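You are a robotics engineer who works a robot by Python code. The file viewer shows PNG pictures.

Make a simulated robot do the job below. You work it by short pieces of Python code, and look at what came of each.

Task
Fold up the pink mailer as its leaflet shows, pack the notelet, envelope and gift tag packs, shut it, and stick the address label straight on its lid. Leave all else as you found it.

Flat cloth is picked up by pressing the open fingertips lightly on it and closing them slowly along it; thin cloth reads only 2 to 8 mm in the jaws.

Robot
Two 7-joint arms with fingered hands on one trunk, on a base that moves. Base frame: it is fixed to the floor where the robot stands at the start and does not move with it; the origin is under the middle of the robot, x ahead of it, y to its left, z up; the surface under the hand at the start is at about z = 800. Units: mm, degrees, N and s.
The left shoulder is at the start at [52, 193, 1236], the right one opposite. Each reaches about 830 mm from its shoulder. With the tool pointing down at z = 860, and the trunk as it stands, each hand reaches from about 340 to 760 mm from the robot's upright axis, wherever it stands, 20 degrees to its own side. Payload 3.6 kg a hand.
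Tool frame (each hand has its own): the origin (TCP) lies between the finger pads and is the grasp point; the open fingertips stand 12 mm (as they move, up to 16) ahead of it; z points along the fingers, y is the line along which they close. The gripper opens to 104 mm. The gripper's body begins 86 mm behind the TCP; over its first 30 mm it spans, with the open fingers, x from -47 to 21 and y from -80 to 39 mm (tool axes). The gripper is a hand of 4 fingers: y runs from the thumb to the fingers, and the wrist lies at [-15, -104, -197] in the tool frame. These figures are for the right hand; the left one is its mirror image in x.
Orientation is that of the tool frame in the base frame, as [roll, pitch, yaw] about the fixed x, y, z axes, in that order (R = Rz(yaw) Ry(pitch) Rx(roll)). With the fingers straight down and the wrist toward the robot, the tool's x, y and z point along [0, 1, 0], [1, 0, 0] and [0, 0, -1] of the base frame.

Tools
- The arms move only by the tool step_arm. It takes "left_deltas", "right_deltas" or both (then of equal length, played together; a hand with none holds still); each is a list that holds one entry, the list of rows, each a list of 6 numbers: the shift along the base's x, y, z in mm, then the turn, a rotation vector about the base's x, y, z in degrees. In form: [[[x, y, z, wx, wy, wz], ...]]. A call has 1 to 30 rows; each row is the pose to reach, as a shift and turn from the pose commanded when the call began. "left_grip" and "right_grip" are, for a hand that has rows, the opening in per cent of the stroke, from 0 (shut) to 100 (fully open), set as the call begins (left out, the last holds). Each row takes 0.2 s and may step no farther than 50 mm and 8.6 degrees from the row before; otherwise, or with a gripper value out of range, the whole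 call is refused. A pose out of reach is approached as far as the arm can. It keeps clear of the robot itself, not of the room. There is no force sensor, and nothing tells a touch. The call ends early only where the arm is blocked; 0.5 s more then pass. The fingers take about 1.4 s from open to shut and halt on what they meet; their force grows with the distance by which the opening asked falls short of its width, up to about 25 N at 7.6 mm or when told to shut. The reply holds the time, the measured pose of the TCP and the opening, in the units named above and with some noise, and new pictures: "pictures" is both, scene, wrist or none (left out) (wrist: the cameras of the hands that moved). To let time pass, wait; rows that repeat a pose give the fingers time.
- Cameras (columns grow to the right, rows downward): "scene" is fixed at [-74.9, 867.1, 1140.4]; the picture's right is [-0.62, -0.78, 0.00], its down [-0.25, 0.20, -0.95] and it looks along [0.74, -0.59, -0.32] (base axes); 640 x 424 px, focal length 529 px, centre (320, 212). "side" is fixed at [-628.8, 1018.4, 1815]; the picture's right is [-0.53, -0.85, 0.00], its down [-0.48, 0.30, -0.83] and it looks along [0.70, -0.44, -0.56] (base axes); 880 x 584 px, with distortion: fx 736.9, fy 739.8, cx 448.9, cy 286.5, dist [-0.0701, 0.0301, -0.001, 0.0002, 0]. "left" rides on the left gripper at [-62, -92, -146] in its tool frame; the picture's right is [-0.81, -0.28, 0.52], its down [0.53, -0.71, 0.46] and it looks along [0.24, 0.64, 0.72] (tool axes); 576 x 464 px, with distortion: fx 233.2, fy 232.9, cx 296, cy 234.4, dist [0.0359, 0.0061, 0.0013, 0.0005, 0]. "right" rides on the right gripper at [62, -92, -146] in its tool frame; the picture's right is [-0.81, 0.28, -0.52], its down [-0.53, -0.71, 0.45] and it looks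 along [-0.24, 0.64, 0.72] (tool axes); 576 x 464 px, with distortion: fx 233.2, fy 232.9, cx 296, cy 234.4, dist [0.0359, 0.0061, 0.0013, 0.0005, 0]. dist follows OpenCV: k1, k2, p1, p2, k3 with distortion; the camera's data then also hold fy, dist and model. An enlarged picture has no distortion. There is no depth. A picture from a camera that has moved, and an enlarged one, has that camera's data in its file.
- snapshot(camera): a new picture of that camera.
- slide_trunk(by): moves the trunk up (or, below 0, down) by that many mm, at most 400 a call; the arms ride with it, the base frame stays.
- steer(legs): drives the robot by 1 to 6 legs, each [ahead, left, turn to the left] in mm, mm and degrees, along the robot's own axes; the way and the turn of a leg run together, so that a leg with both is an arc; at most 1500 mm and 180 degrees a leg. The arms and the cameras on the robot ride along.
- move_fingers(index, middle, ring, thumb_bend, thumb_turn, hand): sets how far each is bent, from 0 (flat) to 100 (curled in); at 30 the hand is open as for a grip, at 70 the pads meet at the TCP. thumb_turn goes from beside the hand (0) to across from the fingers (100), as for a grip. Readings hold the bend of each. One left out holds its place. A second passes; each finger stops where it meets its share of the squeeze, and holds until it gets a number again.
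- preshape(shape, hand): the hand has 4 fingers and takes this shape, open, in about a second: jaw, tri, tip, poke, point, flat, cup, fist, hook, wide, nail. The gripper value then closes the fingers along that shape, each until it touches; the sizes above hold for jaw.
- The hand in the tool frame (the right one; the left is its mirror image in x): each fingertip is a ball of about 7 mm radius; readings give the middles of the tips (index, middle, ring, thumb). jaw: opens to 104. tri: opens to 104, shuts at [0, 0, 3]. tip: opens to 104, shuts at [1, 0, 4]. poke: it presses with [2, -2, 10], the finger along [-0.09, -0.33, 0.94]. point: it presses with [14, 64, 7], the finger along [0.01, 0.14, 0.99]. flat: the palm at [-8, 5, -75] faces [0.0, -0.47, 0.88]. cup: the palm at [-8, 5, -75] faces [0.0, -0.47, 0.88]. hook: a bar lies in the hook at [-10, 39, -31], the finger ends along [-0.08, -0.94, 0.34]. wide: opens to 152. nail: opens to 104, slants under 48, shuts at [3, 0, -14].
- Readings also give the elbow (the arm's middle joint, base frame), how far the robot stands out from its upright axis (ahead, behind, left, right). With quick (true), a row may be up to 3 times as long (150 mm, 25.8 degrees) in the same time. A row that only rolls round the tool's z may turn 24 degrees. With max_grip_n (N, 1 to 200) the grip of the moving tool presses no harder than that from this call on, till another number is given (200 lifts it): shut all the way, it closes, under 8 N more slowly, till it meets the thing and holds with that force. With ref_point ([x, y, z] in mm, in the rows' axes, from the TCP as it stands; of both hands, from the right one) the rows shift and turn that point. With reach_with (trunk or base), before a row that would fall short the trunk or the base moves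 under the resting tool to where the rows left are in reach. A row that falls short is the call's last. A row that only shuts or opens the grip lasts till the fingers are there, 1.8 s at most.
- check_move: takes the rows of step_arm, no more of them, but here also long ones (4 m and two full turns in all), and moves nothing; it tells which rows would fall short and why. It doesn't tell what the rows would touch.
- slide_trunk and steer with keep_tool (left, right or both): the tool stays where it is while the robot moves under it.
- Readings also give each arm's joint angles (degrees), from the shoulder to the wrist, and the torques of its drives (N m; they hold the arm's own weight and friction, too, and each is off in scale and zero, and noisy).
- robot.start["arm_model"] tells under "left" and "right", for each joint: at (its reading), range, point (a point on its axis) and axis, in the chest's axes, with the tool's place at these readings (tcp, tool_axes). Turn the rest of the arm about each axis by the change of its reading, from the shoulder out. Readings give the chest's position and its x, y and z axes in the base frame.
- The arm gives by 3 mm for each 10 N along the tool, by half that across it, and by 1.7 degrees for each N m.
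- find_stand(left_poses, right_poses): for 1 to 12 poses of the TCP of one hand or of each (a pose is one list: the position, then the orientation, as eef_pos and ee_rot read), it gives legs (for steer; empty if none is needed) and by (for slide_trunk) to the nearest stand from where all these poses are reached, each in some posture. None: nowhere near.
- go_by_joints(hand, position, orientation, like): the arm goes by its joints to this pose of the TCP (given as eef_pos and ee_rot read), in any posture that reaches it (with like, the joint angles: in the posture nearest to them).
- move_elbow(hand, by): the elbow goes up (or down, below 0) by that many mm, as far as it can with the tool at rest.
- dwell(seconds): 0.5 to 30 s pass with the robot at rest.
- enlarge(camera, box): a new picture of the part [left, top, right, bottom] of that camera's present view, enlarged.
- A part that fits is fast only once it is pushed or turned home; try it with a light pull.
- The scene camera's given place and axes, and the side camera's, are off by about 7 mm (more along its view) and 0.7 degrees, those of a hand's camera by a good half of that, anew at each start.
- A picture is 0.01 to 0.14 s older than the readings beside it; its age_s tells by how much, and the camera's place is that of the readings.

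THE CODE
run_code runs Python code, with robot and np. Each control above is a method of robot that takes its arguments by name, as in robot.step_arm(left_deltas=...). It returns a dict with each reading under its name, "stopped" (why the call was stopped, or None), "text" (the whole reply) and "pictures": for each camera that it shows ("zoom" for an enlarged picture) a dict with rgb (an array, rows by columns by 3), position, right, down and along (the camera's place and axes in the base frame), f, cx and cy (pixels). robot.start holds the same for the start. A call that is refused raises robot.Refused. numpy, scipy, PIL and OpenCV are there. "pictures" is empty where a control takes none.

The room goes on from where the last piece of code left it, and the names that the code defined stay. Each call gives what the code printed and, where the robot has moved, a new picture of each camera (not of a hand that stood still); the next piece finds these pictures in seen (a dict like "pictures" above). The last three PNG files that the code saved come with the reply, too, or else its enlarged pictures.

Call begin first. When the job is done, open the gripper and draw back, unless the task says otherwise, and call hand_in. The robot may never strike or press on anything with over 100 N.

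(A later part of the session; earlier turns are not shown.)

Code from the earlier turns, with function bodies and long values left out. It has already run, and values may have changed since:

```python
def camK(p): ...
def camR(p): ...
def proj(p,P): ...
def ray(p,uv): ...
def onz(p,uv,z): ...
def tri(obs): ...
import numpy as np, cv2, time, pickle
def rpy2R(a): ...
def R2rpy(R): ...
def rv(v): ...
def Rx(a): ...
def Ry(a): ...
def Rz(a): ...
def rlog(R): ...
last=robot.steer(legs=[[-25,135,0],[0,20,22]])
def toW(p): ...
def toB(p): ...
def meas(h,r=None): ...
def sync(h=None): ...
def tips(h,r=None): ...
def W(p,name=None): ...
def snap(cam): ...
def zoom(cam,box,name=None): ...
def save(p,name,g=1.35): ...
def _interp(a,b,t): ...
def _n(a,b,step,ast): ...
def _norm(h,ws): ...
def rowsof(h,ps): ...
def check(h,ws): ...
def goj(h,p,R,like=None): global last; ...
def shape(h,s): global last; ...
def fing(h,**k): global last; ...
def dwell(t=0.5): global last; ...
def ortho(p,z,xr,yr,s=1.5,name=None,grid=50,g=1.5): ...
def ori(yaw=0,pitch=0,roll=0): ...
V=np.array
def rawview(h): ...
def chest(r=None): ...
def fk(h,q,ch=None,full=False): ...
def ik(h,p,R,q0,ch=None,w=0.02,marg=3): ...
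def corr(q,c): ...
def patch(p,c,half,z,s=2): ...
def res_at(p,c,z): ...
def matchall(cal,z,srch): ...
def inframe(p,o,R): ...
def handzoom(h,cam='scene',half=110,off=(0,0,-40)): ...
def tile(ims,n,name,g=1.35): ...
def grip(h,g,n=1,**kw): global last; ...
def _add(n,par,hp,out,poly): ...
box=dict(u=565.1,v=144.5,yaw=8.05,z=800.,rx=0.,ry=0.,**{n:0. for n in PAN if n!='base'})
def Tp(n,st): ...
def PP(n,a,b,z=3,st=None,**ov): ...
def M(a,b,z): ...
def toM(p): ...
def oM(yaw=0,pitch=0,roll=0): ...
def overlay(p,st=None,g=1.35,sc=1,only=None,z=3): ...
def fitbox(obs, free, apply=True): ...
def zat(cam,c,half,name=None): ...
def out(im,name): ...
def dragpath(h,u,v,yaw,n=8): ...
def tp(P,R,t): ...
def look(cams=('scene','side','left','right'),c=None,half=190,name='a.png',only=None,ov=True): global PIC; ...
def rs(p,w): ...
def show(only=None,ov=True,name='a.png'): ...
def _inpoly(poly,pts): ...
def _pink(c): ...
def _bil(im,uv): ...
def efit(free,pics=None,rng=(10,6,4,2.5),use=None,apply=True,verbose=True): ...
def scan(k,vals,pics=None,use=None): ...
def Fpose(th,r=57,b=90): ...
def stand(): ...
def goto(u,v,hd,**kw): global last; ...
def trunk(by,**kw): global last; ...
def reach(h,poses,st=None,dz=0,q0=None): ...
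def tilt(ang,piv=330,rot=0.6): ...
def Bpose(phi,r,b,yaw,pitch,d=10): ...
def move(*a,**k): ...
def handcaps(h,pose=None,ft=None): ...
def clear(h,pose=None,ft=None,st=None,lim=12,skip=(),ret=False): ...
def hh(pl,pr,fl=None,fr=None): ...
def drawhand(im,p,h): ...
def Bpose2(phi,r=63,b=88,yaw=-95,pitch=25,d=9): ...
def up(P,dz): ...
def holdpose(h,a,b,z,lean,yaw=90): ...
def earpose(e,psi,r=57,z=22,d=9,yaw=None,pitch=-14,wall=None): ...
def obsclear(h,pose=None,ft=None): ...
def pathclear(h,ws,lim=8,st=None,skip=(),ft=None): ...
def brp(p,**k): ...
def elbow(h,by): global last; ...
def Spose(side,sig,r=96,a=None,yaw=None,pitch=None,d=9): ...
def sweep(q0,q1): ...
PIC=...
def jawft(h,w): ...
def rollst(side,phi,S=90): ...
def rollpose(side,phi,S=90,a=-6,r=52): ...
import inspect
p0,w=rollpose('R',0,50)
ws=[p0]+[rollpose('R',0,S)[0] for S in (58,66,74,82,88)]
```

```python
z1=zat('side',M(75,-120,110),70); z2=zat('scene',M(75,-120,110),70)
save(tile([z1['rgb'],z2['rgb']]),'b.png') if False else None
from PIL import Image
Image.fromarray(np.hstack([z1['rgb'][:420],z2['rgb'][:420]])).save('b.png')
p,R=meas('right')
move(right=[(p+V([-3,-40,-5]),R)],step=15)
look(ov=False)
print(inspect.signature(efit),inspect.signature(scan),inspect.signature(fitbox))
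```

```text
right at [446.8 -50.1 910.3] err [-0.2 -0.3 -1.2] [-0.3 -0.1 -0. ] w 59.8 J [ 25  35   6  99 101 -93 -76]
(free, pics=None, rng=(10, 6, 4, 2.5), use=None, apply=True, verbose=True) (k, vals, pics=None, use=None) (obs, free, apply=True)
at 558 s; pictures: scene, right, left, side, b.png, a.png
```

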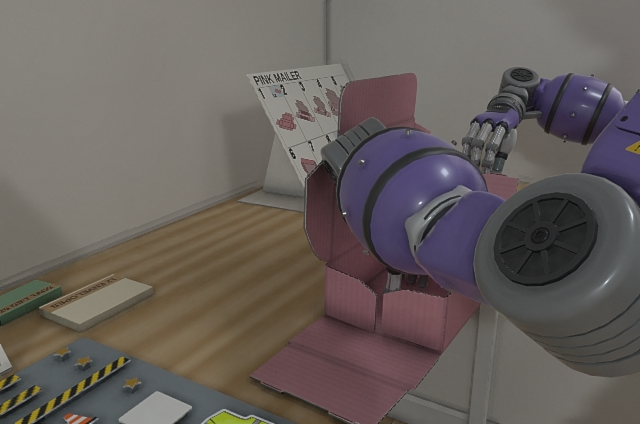

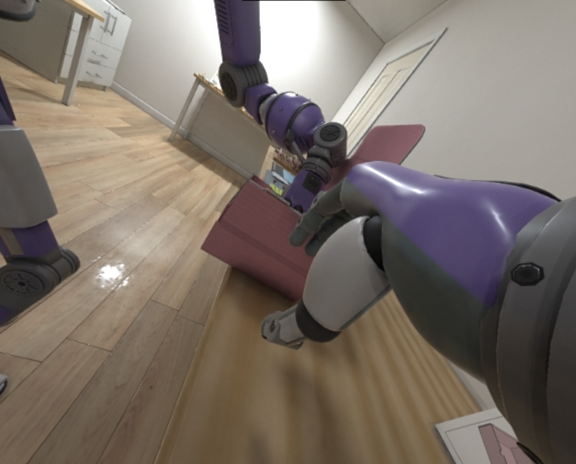

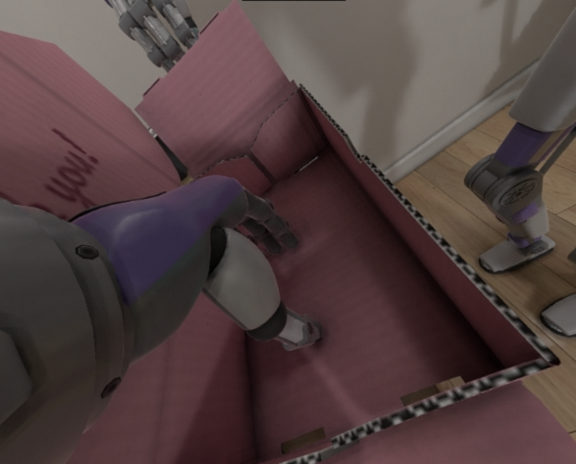

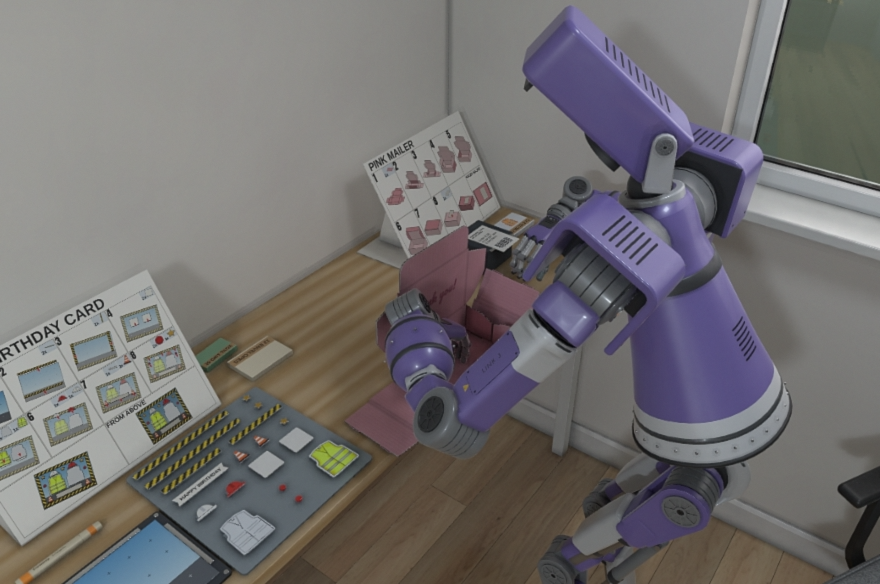

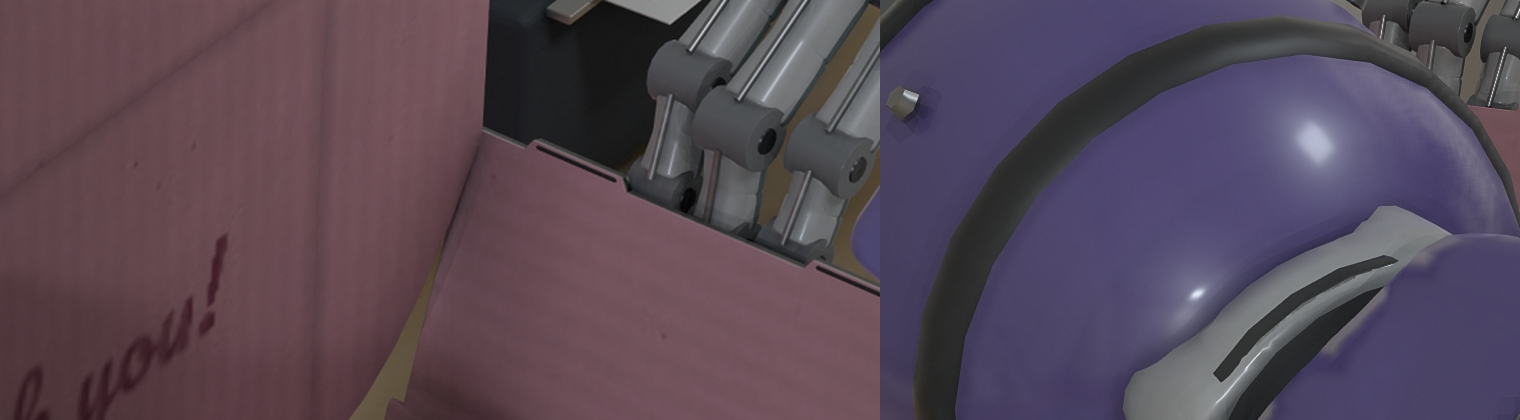

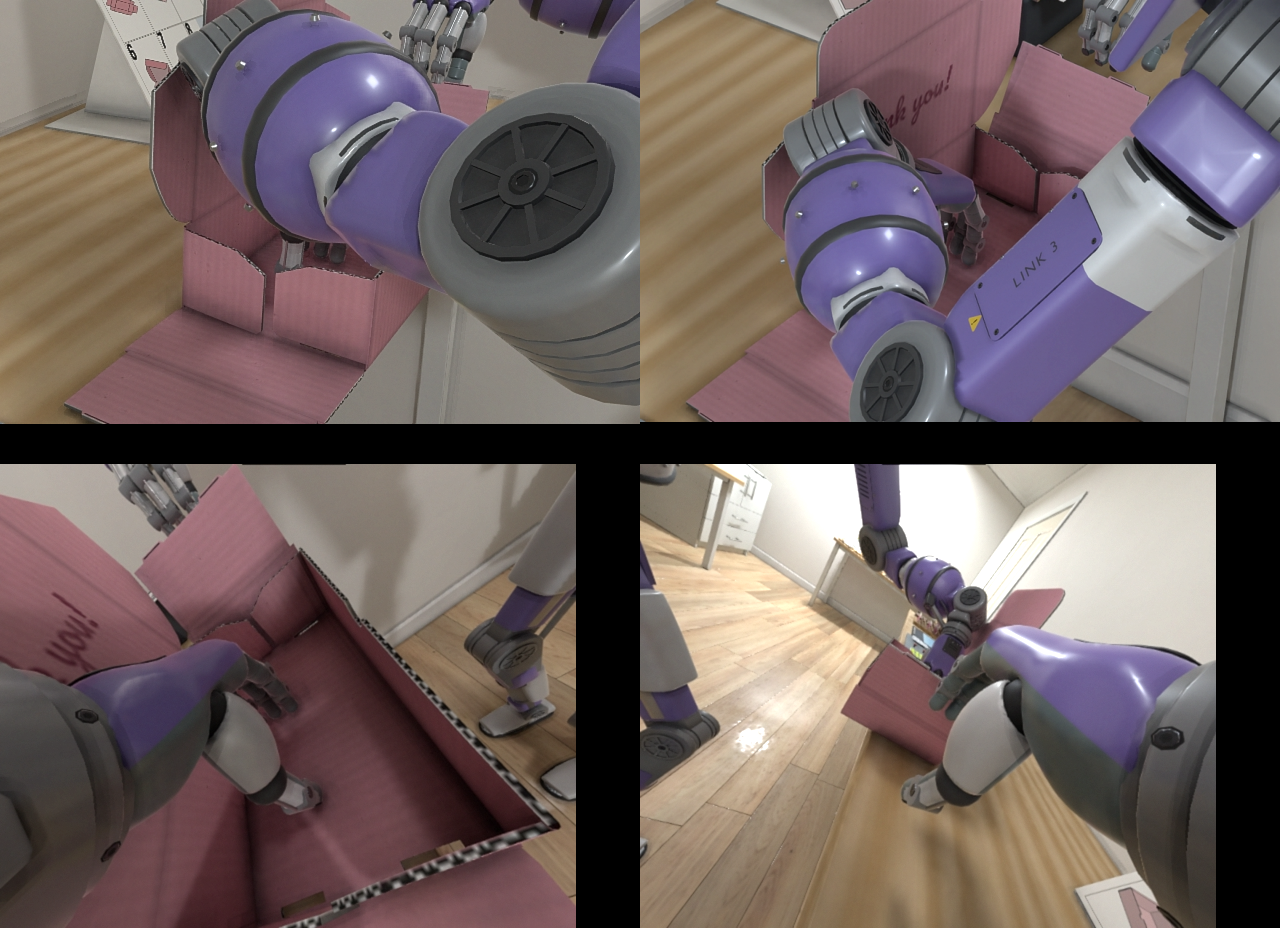

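```python
box['v']+=38
PIC['scene']=zat('scene',M(0,60,40),210); PIC['side']=zat('side',M(30,0,60),230)
for it in range(2):
    scan('v',box['v']+np.arange(-12,13,2)); scan('yaw',box['yaw']+np.arange(-6,6.1,1)); scan('u',box['u']+np.arange(-10,11,2))
efit(['u','v','yaw'])
scan('B',np.arange(82,98,1)); scan('SR',np.arange(55,80,1))
efit(['u','v','yaw','B','Lid','SR','F','WR'])
show()
print({k:round(v,1) for k,v in box.items()})
```

```text
v [(0, 212.9), (0, 210.9), (0, 208.9), (0, 206.9)]
yaw [(0, 1.9), (0, 0.9), (0, -0.1), (0, -1.1)]
u [(0, 477.7), (0, 475.7), (0, 473.7), (0, 471.7)]
v [(0, 224.9), (0, 222.9), (0, 220.9), (0, 218.9)]
yaw [(0, 7.9), (0, 6.9), (0, 5.9), (0, 4.9)]
u [(0, 487.7), (0, 485.7), (0, 483.7), (0, 481.7)]
{'u': 490.5, 'v': 216.7, 'yaw': 9.2} {'base': '6/8', 'FL': '10/16', 'BL': '3/3', 'WL': '10/12', 'F': '4/11', 'FR': '9/10', 'BR': '4/4', 'SR': '1/2', 'IR': '2/6', 'WR': '1/2', 'Tuck': '1/4', 'IL': '1/1'}
B [(1, 97.4), (1, 97.3), (0, 95.0), (0, 94.0)]
SR [(2, 86.6), (2, 73.7), (2, 69.0), (2, 69.0)]
{'u': 496.1, 'v': 211.0, 'yaw': 7.4, 'B': 98.9, 'Lid': -2.5, 'SR': 91.9, 'F': 84.1, 'WR': 147.7} {'base': '14/25', 'FL': '21/25', 'BL': '4/5', 'SL': '7/13', 'WL': '8/12', 'F': '5/10', 'Tuck': '9/16', 'FR': '4/5', 'BR': '3/4', 'SR': '3/3', 'IL': '1/2'}
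{'u': 496.1, 'v': 211.0, 'yaw': 7.4, 'z': 800.1, 'rx': -0.1, 'ry': -0.1, 'F': 84.1, 'B': 98.9, 'Lid': -2.5, 'Tuck': 0, 'FL': 89.3, 'BL': 87.6, 'SL': 0.1, 'TL': 0.0, 'IL': 0.4, 'WL': -0.4, 'FR': 91.9, 'BR': 88.4, 'SR': 91.9, 'TR': 0, 'IR': 0.2, 'WR': 147.7}
at 558 s; pictures: a.png
```

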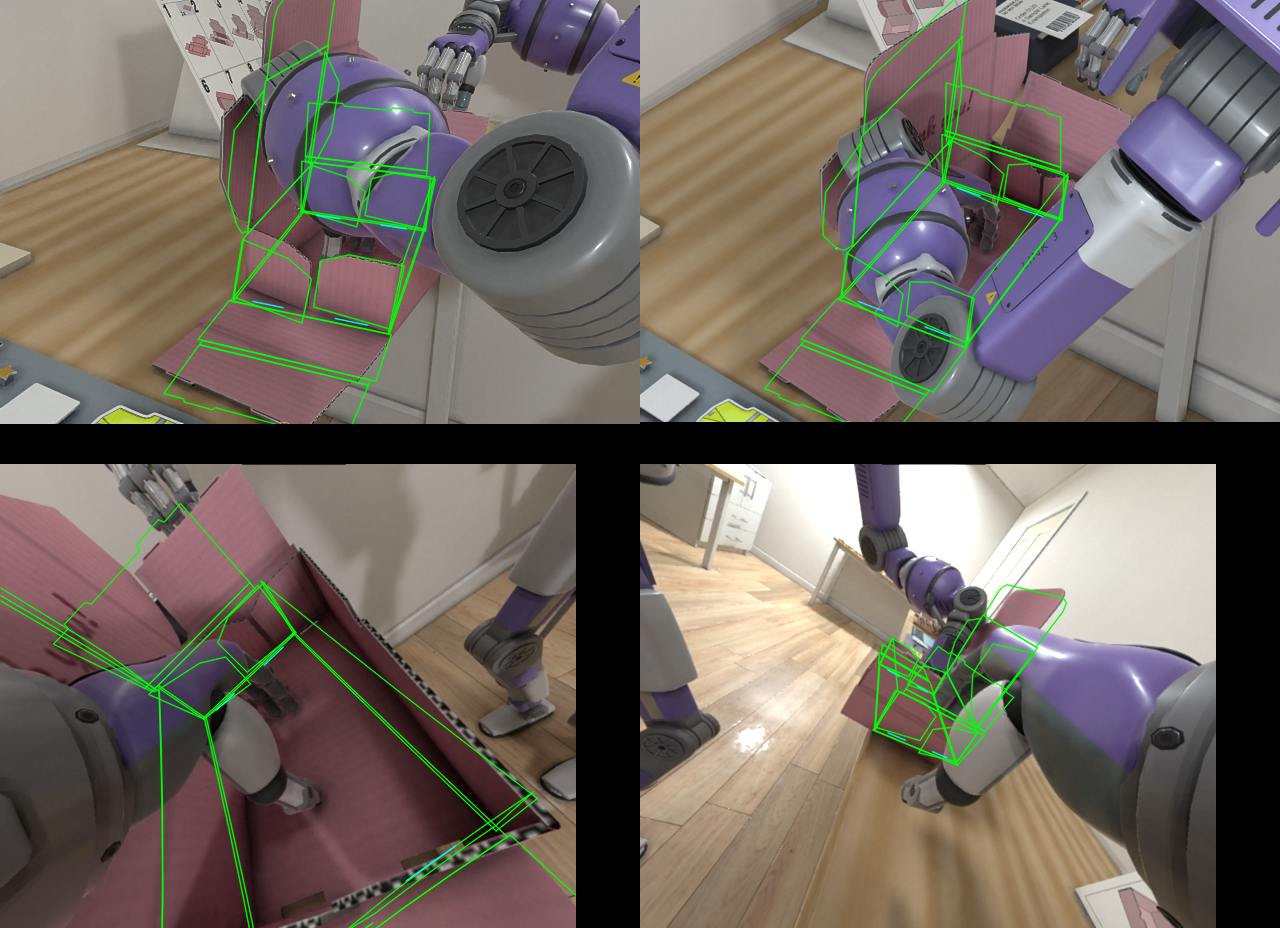

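```python
box.update({'u':467.7,'v':200,'yaw':-5,'F':89.5,'B':92,'Lid':1,'SR':64.4,'WR':2})
import os
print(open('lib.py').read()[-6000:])
print(onz(PIC['scene'],(152,363),803) if True else 0, PP('IL',73.5,265,3))
```

```text
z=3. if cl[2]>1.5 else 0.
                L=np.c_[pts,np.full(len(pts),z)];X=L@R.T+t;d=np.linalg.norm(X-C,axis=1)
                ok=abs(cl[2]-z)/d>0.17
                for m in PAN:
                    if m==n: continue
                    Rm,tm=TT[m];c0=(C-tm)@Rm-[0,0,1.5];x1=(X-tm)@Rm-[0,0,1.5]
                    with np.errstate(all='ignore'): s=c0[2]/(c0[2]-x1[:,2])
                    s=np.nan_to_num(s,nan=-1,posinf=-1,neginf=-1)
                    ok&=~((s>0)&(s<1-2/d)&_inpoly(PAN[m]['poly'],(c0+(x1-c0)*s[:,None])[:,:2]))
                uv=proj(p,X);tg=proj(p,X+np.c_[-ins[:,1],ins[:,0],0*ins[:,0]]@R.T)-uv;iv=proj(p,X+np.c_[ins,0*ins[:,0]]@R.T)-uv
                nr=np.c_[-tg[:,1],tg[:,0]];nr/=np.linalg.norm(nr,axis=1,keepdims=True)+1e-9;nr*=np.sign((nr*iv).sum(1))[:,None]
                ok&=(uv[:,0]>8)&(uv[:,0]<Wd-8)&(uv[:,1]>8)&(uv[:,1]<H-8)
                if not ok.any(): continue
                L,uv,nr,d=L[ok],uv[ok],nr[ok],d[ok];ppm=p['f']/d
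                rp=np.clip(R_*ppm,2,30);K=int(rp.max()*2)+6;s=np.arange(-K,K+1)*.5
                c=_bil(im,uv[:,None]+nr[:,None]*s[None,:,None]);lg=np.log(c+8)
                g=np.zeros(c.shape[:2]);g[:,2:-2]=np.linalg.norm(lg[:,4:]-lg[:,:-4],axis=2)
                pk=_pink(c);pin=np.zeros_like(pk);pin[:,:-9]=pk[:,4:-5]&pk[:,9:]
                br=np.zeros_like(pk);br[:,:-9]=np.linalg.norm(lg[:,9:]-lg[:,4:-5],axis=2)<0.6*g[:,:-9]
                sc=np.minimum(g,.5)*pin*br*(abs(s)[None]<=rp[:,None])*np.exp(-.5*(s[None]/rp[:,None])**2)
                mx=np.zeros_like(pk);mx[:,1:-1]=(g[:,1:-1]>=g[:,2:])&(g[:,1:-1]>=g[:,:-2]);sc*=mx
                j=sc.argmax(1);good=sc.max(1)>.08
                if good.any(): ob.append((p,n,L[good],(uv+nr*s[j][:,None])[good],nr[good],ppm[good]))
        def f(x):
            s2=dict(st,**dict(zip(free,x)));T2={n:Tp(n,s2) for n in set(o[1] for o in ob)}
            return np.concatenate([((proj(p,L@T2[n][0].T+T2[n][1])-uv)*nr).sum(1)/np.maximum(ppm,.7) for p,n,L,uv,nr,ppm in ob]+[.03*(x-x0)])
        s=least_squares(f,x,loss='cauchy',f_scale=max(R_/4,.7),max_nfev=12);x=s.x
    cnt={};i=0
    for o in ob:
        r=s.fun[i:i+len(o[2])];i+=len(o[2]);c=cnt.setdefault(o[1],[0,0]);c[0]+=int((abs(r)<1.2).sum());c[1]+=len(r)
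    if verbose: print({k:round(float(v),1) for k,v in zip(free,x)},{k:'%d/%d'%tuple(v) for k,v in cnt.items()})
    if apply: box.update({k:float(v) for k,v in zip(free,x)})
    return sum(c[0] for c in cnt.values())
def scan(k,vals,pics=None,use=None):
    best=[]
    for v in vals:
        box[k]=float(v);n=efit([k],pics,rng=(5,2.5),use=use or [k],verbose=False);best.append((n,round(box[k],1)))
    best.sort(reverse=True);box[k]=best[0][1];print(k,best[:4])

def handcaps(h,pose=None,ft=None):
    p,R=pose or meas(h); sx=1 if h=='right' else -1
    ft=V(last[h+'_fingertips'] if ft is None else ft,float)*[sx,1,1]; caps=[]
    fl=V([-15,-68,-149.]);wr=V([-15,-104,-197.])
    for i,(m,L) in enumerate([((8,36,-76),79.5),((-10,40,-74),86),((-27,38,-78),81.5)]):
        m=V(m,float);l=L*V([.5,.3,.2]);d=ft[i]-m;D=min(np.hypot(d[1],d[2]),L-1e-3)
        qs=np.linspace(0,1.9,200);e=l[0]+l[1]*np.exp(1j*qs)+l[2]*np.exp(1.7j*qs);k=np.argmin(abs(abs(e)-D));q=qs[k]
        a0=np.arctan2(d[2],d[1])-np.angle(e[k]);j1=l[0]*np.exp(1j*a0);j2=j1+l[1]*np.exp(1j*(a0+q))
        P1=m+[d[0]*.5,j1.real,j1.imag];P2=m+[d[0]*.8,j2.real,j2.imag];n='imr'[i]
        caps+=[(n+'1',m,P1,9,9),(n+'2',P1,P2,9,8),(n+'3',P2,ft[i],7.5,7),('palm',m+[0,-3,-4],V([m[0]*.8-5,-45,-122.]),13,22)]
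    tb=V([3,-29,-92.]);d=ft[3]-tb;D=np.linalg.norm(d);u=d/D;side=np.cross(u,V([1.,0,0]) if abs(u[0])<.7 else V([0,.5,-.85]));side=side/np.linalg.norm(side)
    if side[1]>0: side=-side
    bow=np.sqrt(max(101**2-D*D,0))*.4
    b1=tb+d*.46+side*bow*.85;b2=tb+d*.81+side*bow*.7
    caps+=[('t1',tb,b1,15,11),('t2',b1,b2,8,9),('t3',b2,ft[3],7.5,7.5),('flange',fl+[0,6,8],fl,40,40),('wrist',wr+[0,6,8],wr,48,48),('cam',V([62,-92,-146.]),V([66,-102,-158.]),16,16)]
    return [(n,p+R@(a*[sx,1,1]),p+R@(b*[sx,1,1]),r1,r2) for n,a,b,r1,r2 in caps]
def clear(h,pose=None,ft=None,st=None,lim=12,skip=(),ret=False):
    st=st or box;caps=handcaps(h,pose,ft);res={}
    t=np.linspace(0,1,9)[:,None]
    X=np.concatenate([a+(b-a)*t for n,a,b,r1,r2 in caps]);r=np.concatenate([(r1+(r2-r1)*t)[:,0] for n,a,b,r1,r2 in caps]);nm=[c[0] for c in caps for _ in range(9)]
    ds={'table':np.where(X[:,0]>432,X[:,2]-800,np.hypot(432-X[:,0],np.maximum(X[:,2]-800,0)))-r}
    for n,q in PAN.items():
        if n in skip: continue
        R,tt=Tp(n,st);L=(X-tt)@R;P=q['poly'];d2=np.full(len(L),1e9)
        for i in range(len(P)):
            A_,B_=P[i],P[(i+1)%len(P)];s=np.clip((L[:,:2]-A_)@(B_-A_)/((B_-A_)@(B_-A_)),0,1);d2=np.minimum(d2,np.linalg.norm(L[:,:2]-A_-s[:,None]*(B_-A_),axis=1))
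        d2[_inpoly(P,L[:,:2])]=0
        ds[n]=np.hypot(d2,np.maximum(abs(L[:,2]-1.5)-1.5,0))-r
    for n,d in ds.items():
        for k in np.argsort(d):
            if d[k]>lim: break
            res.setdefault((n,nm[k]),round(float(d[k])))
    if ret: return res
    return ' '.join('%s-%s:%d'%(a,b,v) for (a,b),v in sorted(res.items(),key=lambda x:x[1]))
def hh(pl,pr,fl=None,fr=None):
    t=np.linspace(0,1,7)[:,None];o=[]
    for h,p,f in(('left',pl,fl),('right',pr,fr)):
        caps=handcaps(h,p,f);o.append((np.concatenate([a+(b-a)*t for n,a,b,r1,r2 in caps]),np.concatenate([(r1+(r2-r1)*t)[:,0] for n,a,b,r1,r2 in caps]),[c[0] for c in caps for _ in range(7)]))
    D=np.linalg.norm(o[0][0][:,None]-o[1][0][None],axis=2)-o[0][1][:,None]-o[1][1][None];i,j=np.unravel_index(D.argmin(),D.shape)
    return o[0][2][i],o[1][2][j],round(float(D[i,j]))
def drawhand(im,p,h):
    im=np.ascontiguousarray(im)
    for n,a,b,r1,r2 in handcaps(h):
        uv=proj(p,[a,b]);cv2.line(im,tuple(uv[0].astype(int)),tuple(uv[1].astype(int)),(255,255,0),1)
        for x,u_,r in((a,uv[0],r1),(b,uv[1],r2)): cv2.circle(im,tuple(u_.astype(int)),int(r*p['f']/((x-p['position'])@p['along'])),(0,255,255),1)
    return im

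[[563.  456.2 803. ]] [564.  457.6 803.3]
at 558 s; pictures: none, as the robot has not moved
```

```python
def refit(du=6,dv=6,dy=2,use=None):
    b0=dict(box);res=[]
    for a,b,c in [(0,0,0),(du,0,0),(-du,0,0),(0,dv,0),(0,-dv,0),(0,0,dy),(0,0,-dy)]:
        box.update(b0);box['u']+=a;box['v']+=b;box['yaw']+=c
        n=efit(['u','v','yaw'],use=use,verbose=False);res.append((n,round(box['u'],1),round(box['v'],1),round(box['yaw'],1)))
    res.sort(reverse=True);box.update(b0);box.update(u=res[0][1],v=res[0][2],yaw=res[0][3]);print(res[:4])
box['u']-=1;box['v']-=1.4
refit()
scan('B',np.arange(84,98,2),use=['B','Lid','Tuck','WL','WR']); scan('SR',np.arange(55,80,3),use=['SR','IR'])
efit(['u','v','yaw','B','Lid','SR','F'],rng=(4,2.5))
show()
print({k:round(v,1) for k,v in box.items()})
```

```text
[(394, 471.4, 199.7, -4.2), (392, 471.4, 199.7, -4.2), (392, 471.4, 199.7, -4.2), (391, 471.4, 199.7, -4.2)]
B [(94, 92.0), (81, 91.7), (44, 93.1), (33, 93.3)]
SR [(85, 64.4), (82, 64.6), (82, 64.4), (81, 64.6)]
{'u': 471.5, 'v': 199.7, 'yaw': -4.2, 'B': 92.3, 'Lid': 0.6, 'SR': 64.6, 'F': 88.4} {'base': '47/60', 'F': '11/11', 'Lid': '3/3', 'Tuck': '47/47', 'FL': '23/30', 'BL': '15/24', 'SL': '31/33', 'TL': '2/3', 'IL': '42/46', 'WL': '17/22', 'IR': '68/70', 'WR': '27/40', 'FR': '17/22', 'BR': '26/33', 'SR': '14/17', 'TR': '4/4'}
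{'u': 471.5, 'v': 199.7, 'yaw': -4.2, 'z': 800.1, 'rx': -0.1, 'ry': -0.1, 'F': 88.4, 'B': 92.3, 'Lid': 0.6, 'Tuck': 0, 'FL': 89.3, 'BL': 87.6, 'SL': 0.1, 'TL': 0.0, 'IL': 0.4, 'WL': -0.4, 'FR': 91.9, 'BR': 88.4, 'SR': 64.6, 'TR': 0, 'IR': 0.2, 'WR': 2}
at 558 s; pictures: a.png
```

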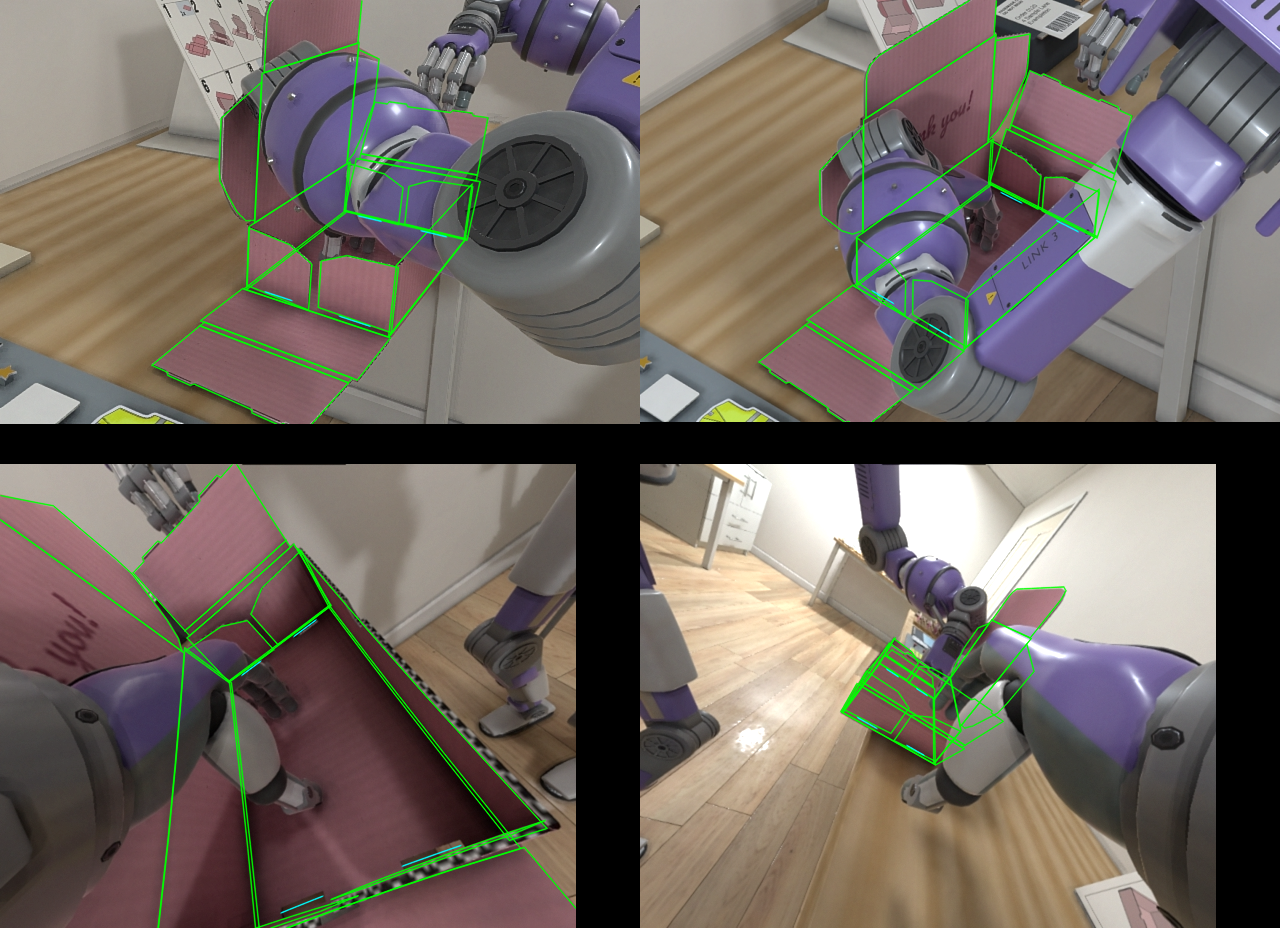

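```python
p,R=meas('left')
move(left=[(p+V([0,0,14]),R),holdpose('left',8,60,18,0),holdpose('left',8,60,3.5,0)],step=15)
st=dict(box,B=88)
for yaw,pit in [(60,28),(45,28)]:
    R=oM(yaw,pit); ft=jawft('right',59)
    for a in (50,60,65,70,75):
        P=tp(M(a,-90,180),R,ft[2])
        print(yaw,pit,a,clear('right',P,st=st,lim=15),hh(meas('left'),P))
    print(check('right',[tp(M(20,-160,190),R,ft[2]),P]))
```

```text
left at [487.1 257.4 814.5] err [ 3.3 -1.6  7.5] [-0.4 -0.3  0.1] w 60.6 J [ 46  37 -40  98  75 -73 -59]
60 28 50  ('palm', 'i3', 107)
60 28 60 Lid-r2:13 Lid-r3:14 ('palm', 'i3', 106)
60 28 65 Lid-r2:8 Lid-r3:9 Lid-r1:12 Tuck-r1:12 Tuck-r2:12 WR-r2:13 WR-r1:14 WR-r3:15 ('palm', 'i3', 106)
60 28 70 Lid-r2:3 Lid-r3:4 Lid-r1:7 Tuck-r1:7 Tuck-r2:7 WR-r2:9 WR-r1:10 WR-r3:11 Lid-m2:14 Lid-m3:15 ('palm', 'i3', 106)
60 28 75 Lid-r2:-2 Lid-r3:-1 Lid-r1:2 Tuck-r1:2 Tuck-r2:2 WR-r2:5 WR-r1:6 Lid-m2:9 WR-r3:9 Lid-m3:10 Lid-m1:12 Tuck-m2:12 Tuck-m1:12 ('palm', 'i3', 106)
every row is in reach
right fingertips at the last pose, as now bent (base frame): [[427.0, 309.0, 976.0], [444.0, 305.0, 976.0], [459.0, 301.0, 980.0], [419.0, 243.0, 942.0]]
45 28 50  ('palm', 'i3', 101)
45 28 60 Lid-r2:14 Lid-r3:14 ('palm', 'i3', 100)
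45 28 65 Lid-r2:9 Lid-r3:9 Lid-r1:14 Tuck-r2:14 Tuck-r1:14 WR-r2:15 ('palm', 'i3', 100)
45 28 70 Lid-r2:4 Lid-r3:4 Lid-r1:9 Tuck-r1:9 Tuck-r2:9 Lid-m2:11 Lid-m3:11 WR-r2:11 WR-r3:12 WR-r1:12 Lid-m1:14 Tuck-m2:14 Tuck-m1:14 ('palm', 'i3', 101)
45 28 75 Lid-r2:-1 Lid-r3:-1 Lid-r1:4 Tuck-r1:4 Tuck-r2:4 Lid-m2:6 Lid-m3:6 WR-r2:7 WR-r1:8 Lid-m1:9 WR-r3:9 Tuck-m2:10 Tuck-m1:10 ('palm', 'i3', 101)
every row is in reach
right fingertips at the last pose, as now bent (base frame): [[430.0, 317.0, 976.0], [445.0, 309.0, 976.0], [459.0, 301.0, 980.0], [405.0, 255.0, 942.0]]
at 560 s; pictures: scene, left, side
```

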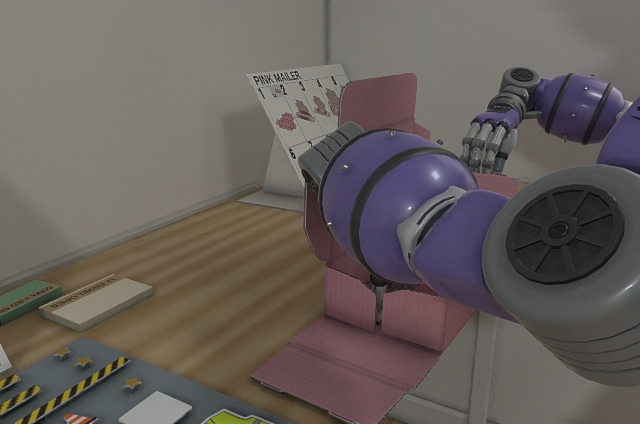

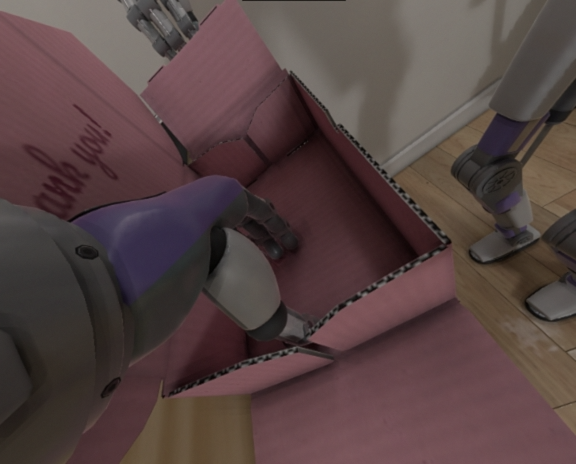

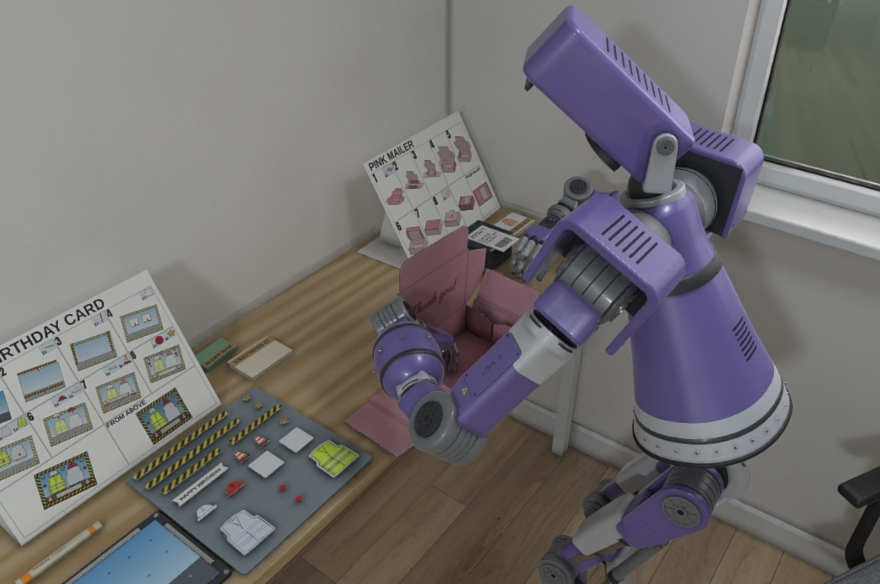

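```python
R=oM(60,28); ft=jawft('right',59)
p,R0=meas('right')
ws=[(p+V([0,-10,70]),R0),tp(M(30,-100,200),R,ft[2]),tp(M(55,-90,195),R,ft[2])]
print(pathclear('right',ws,15))
move(right=ws,step=22)
move(right=[tp(M(74.5,-90,195),R,ft[2])],step=5,hold=2)
print(toM(tips('right')))
move(right=[tp(M(30,-110,200),R,ft[2])],step=15)
look(half=220,ov=False)
scan('B',np.arange(82,96,2),use=['B','Lid','Tuck','WL','WR'])
efit(['u','v','yaw','B','Lid','SR','F'],rng=(4,2.5))
show()
```

```text
('Lid-r2:3 Lid-r3:4 Tuck-r2:4 Tuck-r1:5 Tuck-r3:7 WR-r2:10 Lid-r1:11 WR-r3:11 Lid-m2:14 Lid-m3:15 Tuck-m2:15 Tuck-m1:15', {'disp': 168, 'label': 144})
right at [480.1  92.5 976.3] err [ 1.9 -1.3 -1.5] [-0.   0.  -0.1] w 59.4 J [ 23  23  -6 131  62 -70 -29]
right at [498.4  92.5 976.3] err [ 0.7  0.1 -1.5] [-0.1 -0.1  0.1] w 59.4 J [ 26  22  -7 127  62 -69 -29]
[[  46.3  -72.8  189.9]
 [  60.9  -81.   189.8]
 [  74.1  -89.5  193.3]
 [  18.5 -133.4  156.2]]
right at [451.9  76.2 981.8] err [ 0.1  0.5 -1. ] [-0.1 -0.   0. ] w 59.4 J [ 17  25  -1 136  65 -70 -29]
B [(86, 86.8), (76, 87.0), (63, 87.9), (40, 86.5)]
{'u': 470.8, 'v': 200.3, 'yaw': -4.3, 'B': 86.8, 'Lid': 0.5, 'SR': 64.4, 'F': 88.9} {'base': '37/62', 'Lid': '2/2', 'Tuck': '23/27', 'FL': '40/63', 'BL': '27/48', 'SL': '41/49', 'TL': '2/4', 'IL': '50/65', 'WL': '22/38', 'IR': '55/55', 'WR': '37/51', 'FR': '30/39', 'BR': '30/57', 'SR': '5/7', 'TR': '3/3', 'F': '17/17', 'B': '0/1'}
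at 566 s; pictures: scene, right, side, a.png
```

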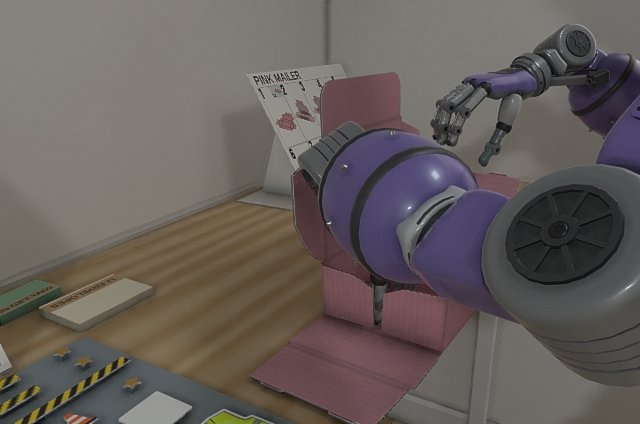

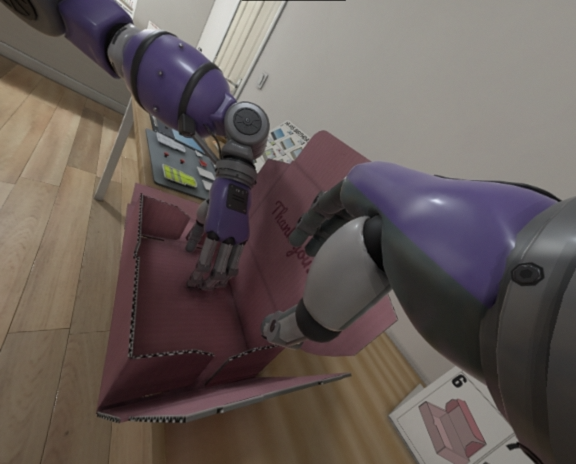

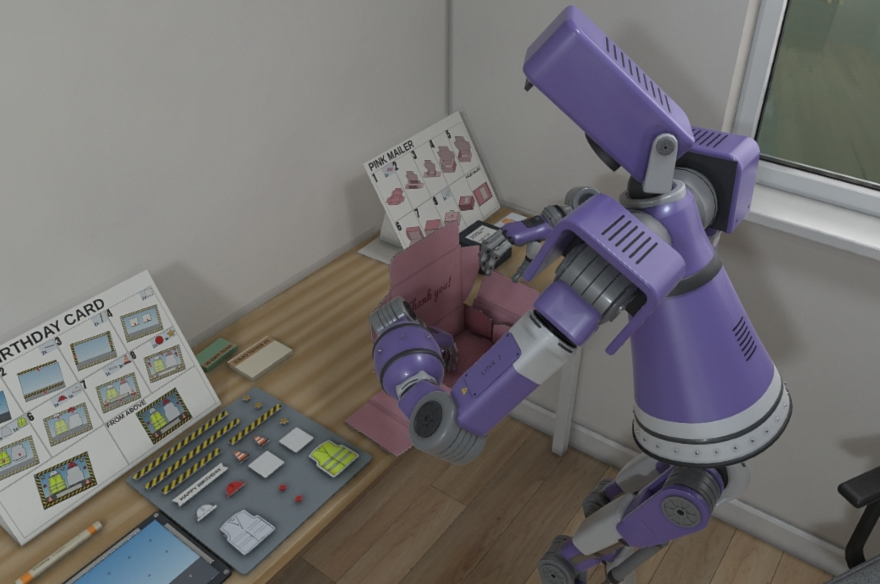

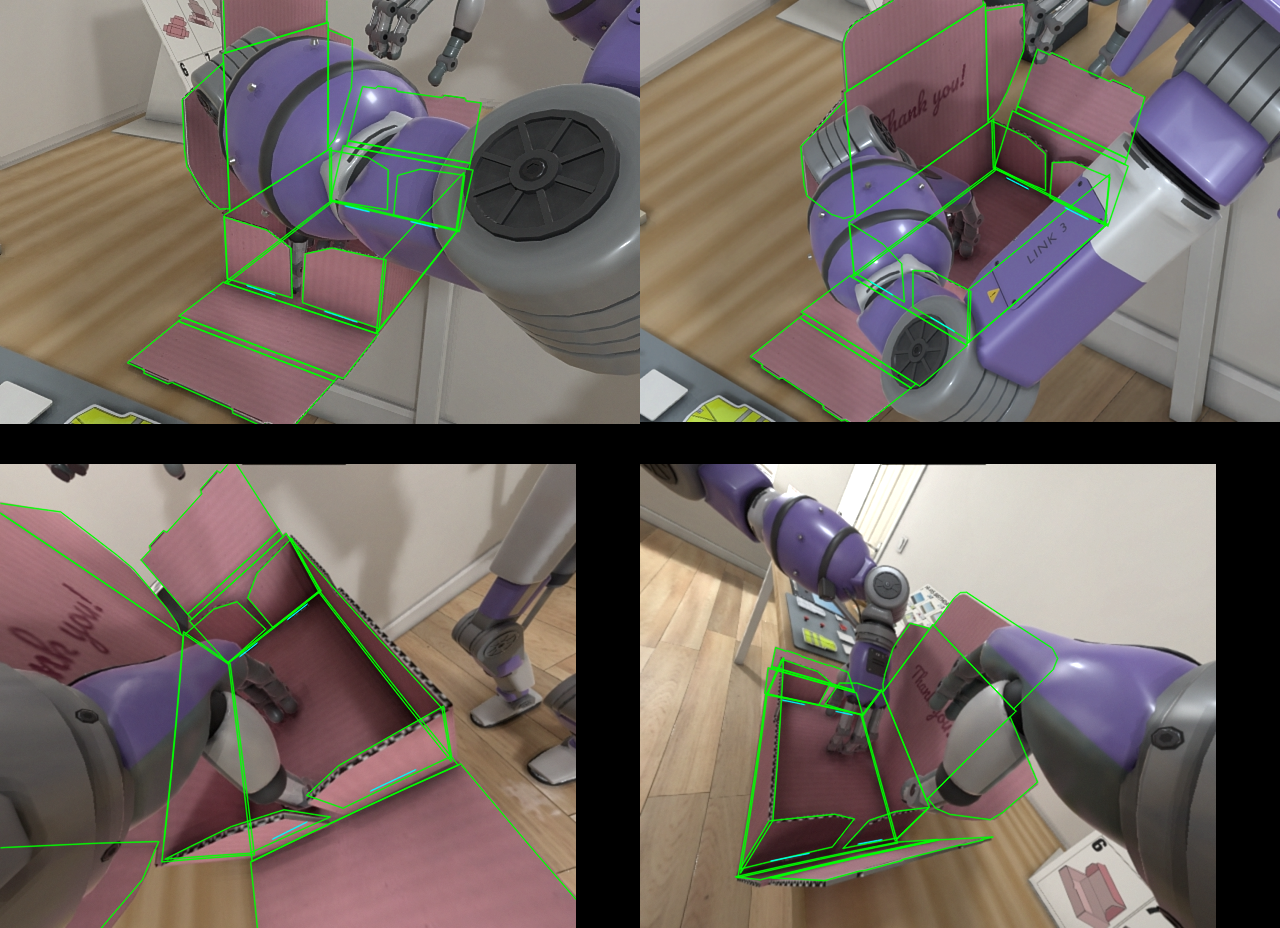

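```python
p0,w=rollpose('R',0,52)
ws=[tp(M(-6,-225,185),oM(90,28),[0,36,4]),p0]
print(pathclear('right',ws,15))
move(right=ws,step=22)
move(right=[rollpose('R',0,S)[0] for S in (58,66,74,82,88)],step=8,hold=1)
box['SR']=88
look(half=220,ov=False)
efit(['u','v','yaw','B','SR','F'],rng=(4,2.5))
show()
print(last['right_fingertips'])
```

```text
('IR-m2:13 IR-m3:14', {'disp': 153, 'label': 127})
right at [447.1 -38.  883.6] err [ 0.5 -0.4 -1.1] [ 0.1 -0.  -0.1] w 59.4 J [ 24  35   1  96 100 -90 -79]
right at [453.1  34.5 917.2] err [ 1.  -0.8  0.1] [-0.   0.   0.1] w 59.5 J [ 28  31  -4 107  94 -85 -67]
{'u': 471.3, 'v': 200.7, 'yaw': -4.4, 'B': 86.6, 'SR': 89.0, 'F': 88.5} {'base': '23/39', 'Lid': '1/2', 'Tuck': '21/23', 'FL': '32/46', 'BL': '28/41', 'SL': '33/39', 'TL': '2/3', 'IL': '34/40', 'WL': '11/14', 'IR': '38/45', 'WR': '27/38', 'FR': '22/26', 'BR': '30/44', 'F': '6/6', 'B': '0/1', 'SR': '10/11', 'TR': '2/2'}
[[6.0, 36.1, 3.8], [-10.8, 36.2, 4.0], [-26.5, 37.1, 0.5], [-0.1, -38.3, 2.4]]
at 572 s; pictures: scene, right, side, a.png
```

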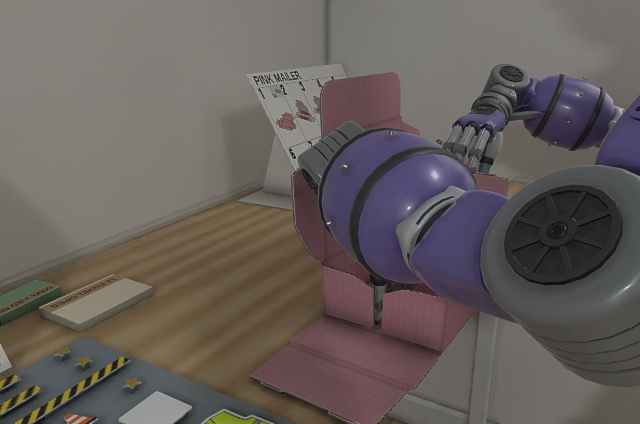

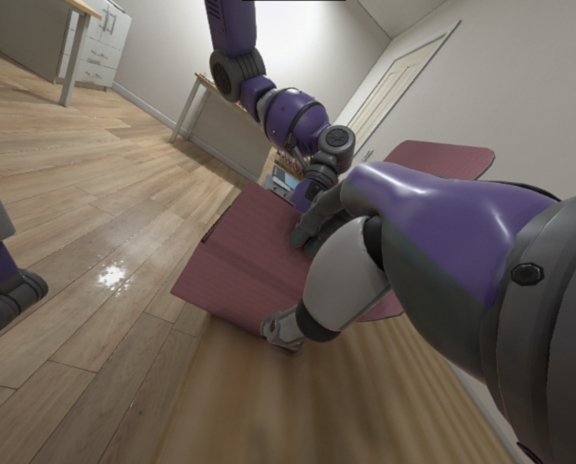

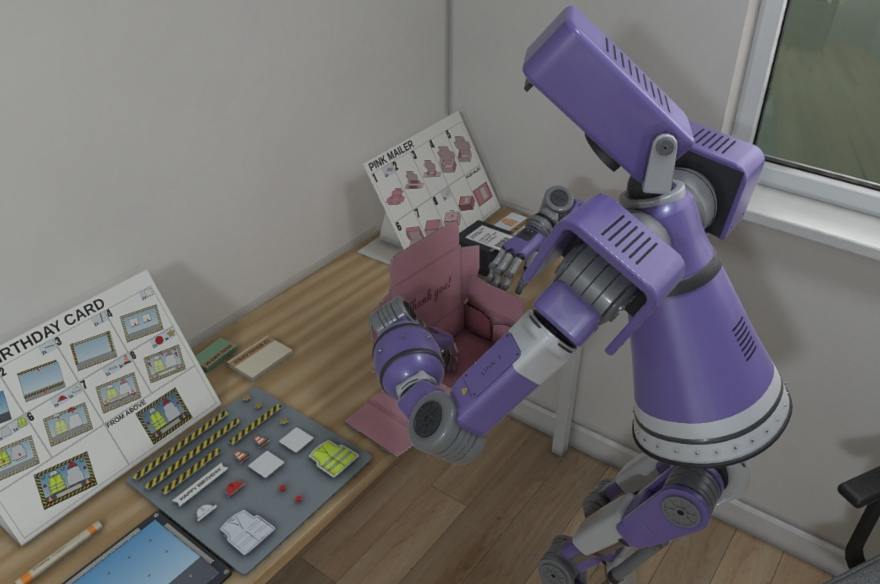

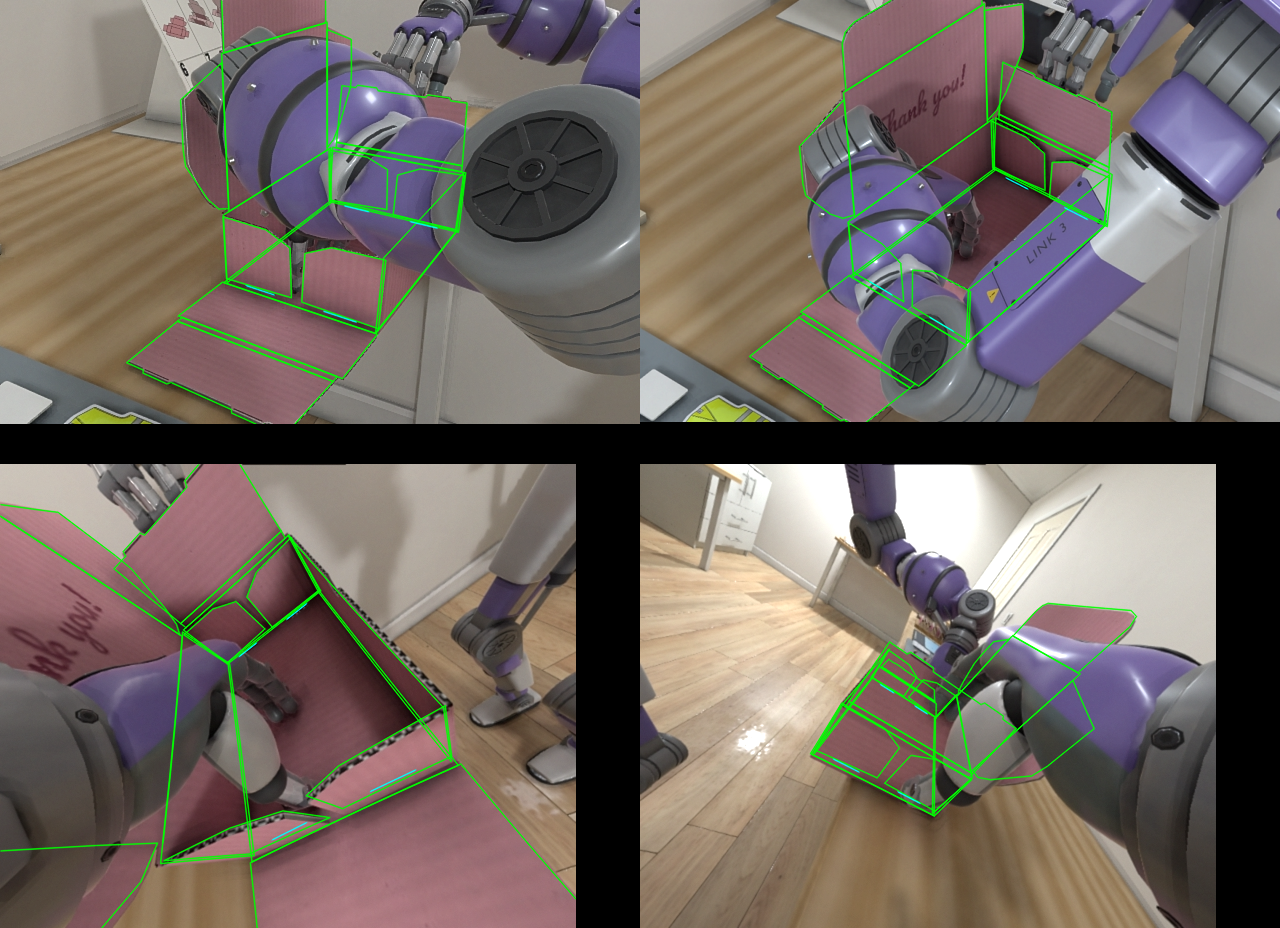

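```python
move(right=[rollpose('R',ph)[0] for ph in (0,10,20,30,40,50)],step=7,hold=1)
box.update(rollst('R',50))
look(half=220,ov=False)
efit(['u','v','yaw','B','SR','F','TR','IR'],rng=(4,2.5))
show()
print(last['right_fingertips'])
```

```text
right at [456.5  84.1 906.1] err [ 0.2 -1.3 -1.5] [ 0.  -0.2  0.1] w 58.7 J [ 30  26 -12 110  84 -82 -60]
{'u': 471.6, 'v': 201.2, 'yaw': -4.3, 'B': 86.6, 'SR': 90.7, 'F': 88.5, 'TR': 27.1, 'IR': 23.2} {'base': '18/34', 'Lid': '1/2', 'Tuck': '18/23', 'FL': '44/50', 'BL': '28/41', 'SL': '31/39', 'TL': '2/3', 'IL': '25/32', 'WL': '11/12', 'WR': '30/44', 'FR': '21/24', 'BR': '26/33', 'SR': '24/26', 'F': '7/7', 'TR': '3/3', 'IR': '40/45', 'B': '1/1'}
[[6.0, 36.1, 3.8], [-10.8, 36.2, 4.0], [-26.5, 37.1, 0.5], [-0.1, -36.7, 2.9]]
at 575 s; pictures: scene, right, side, a.png
```

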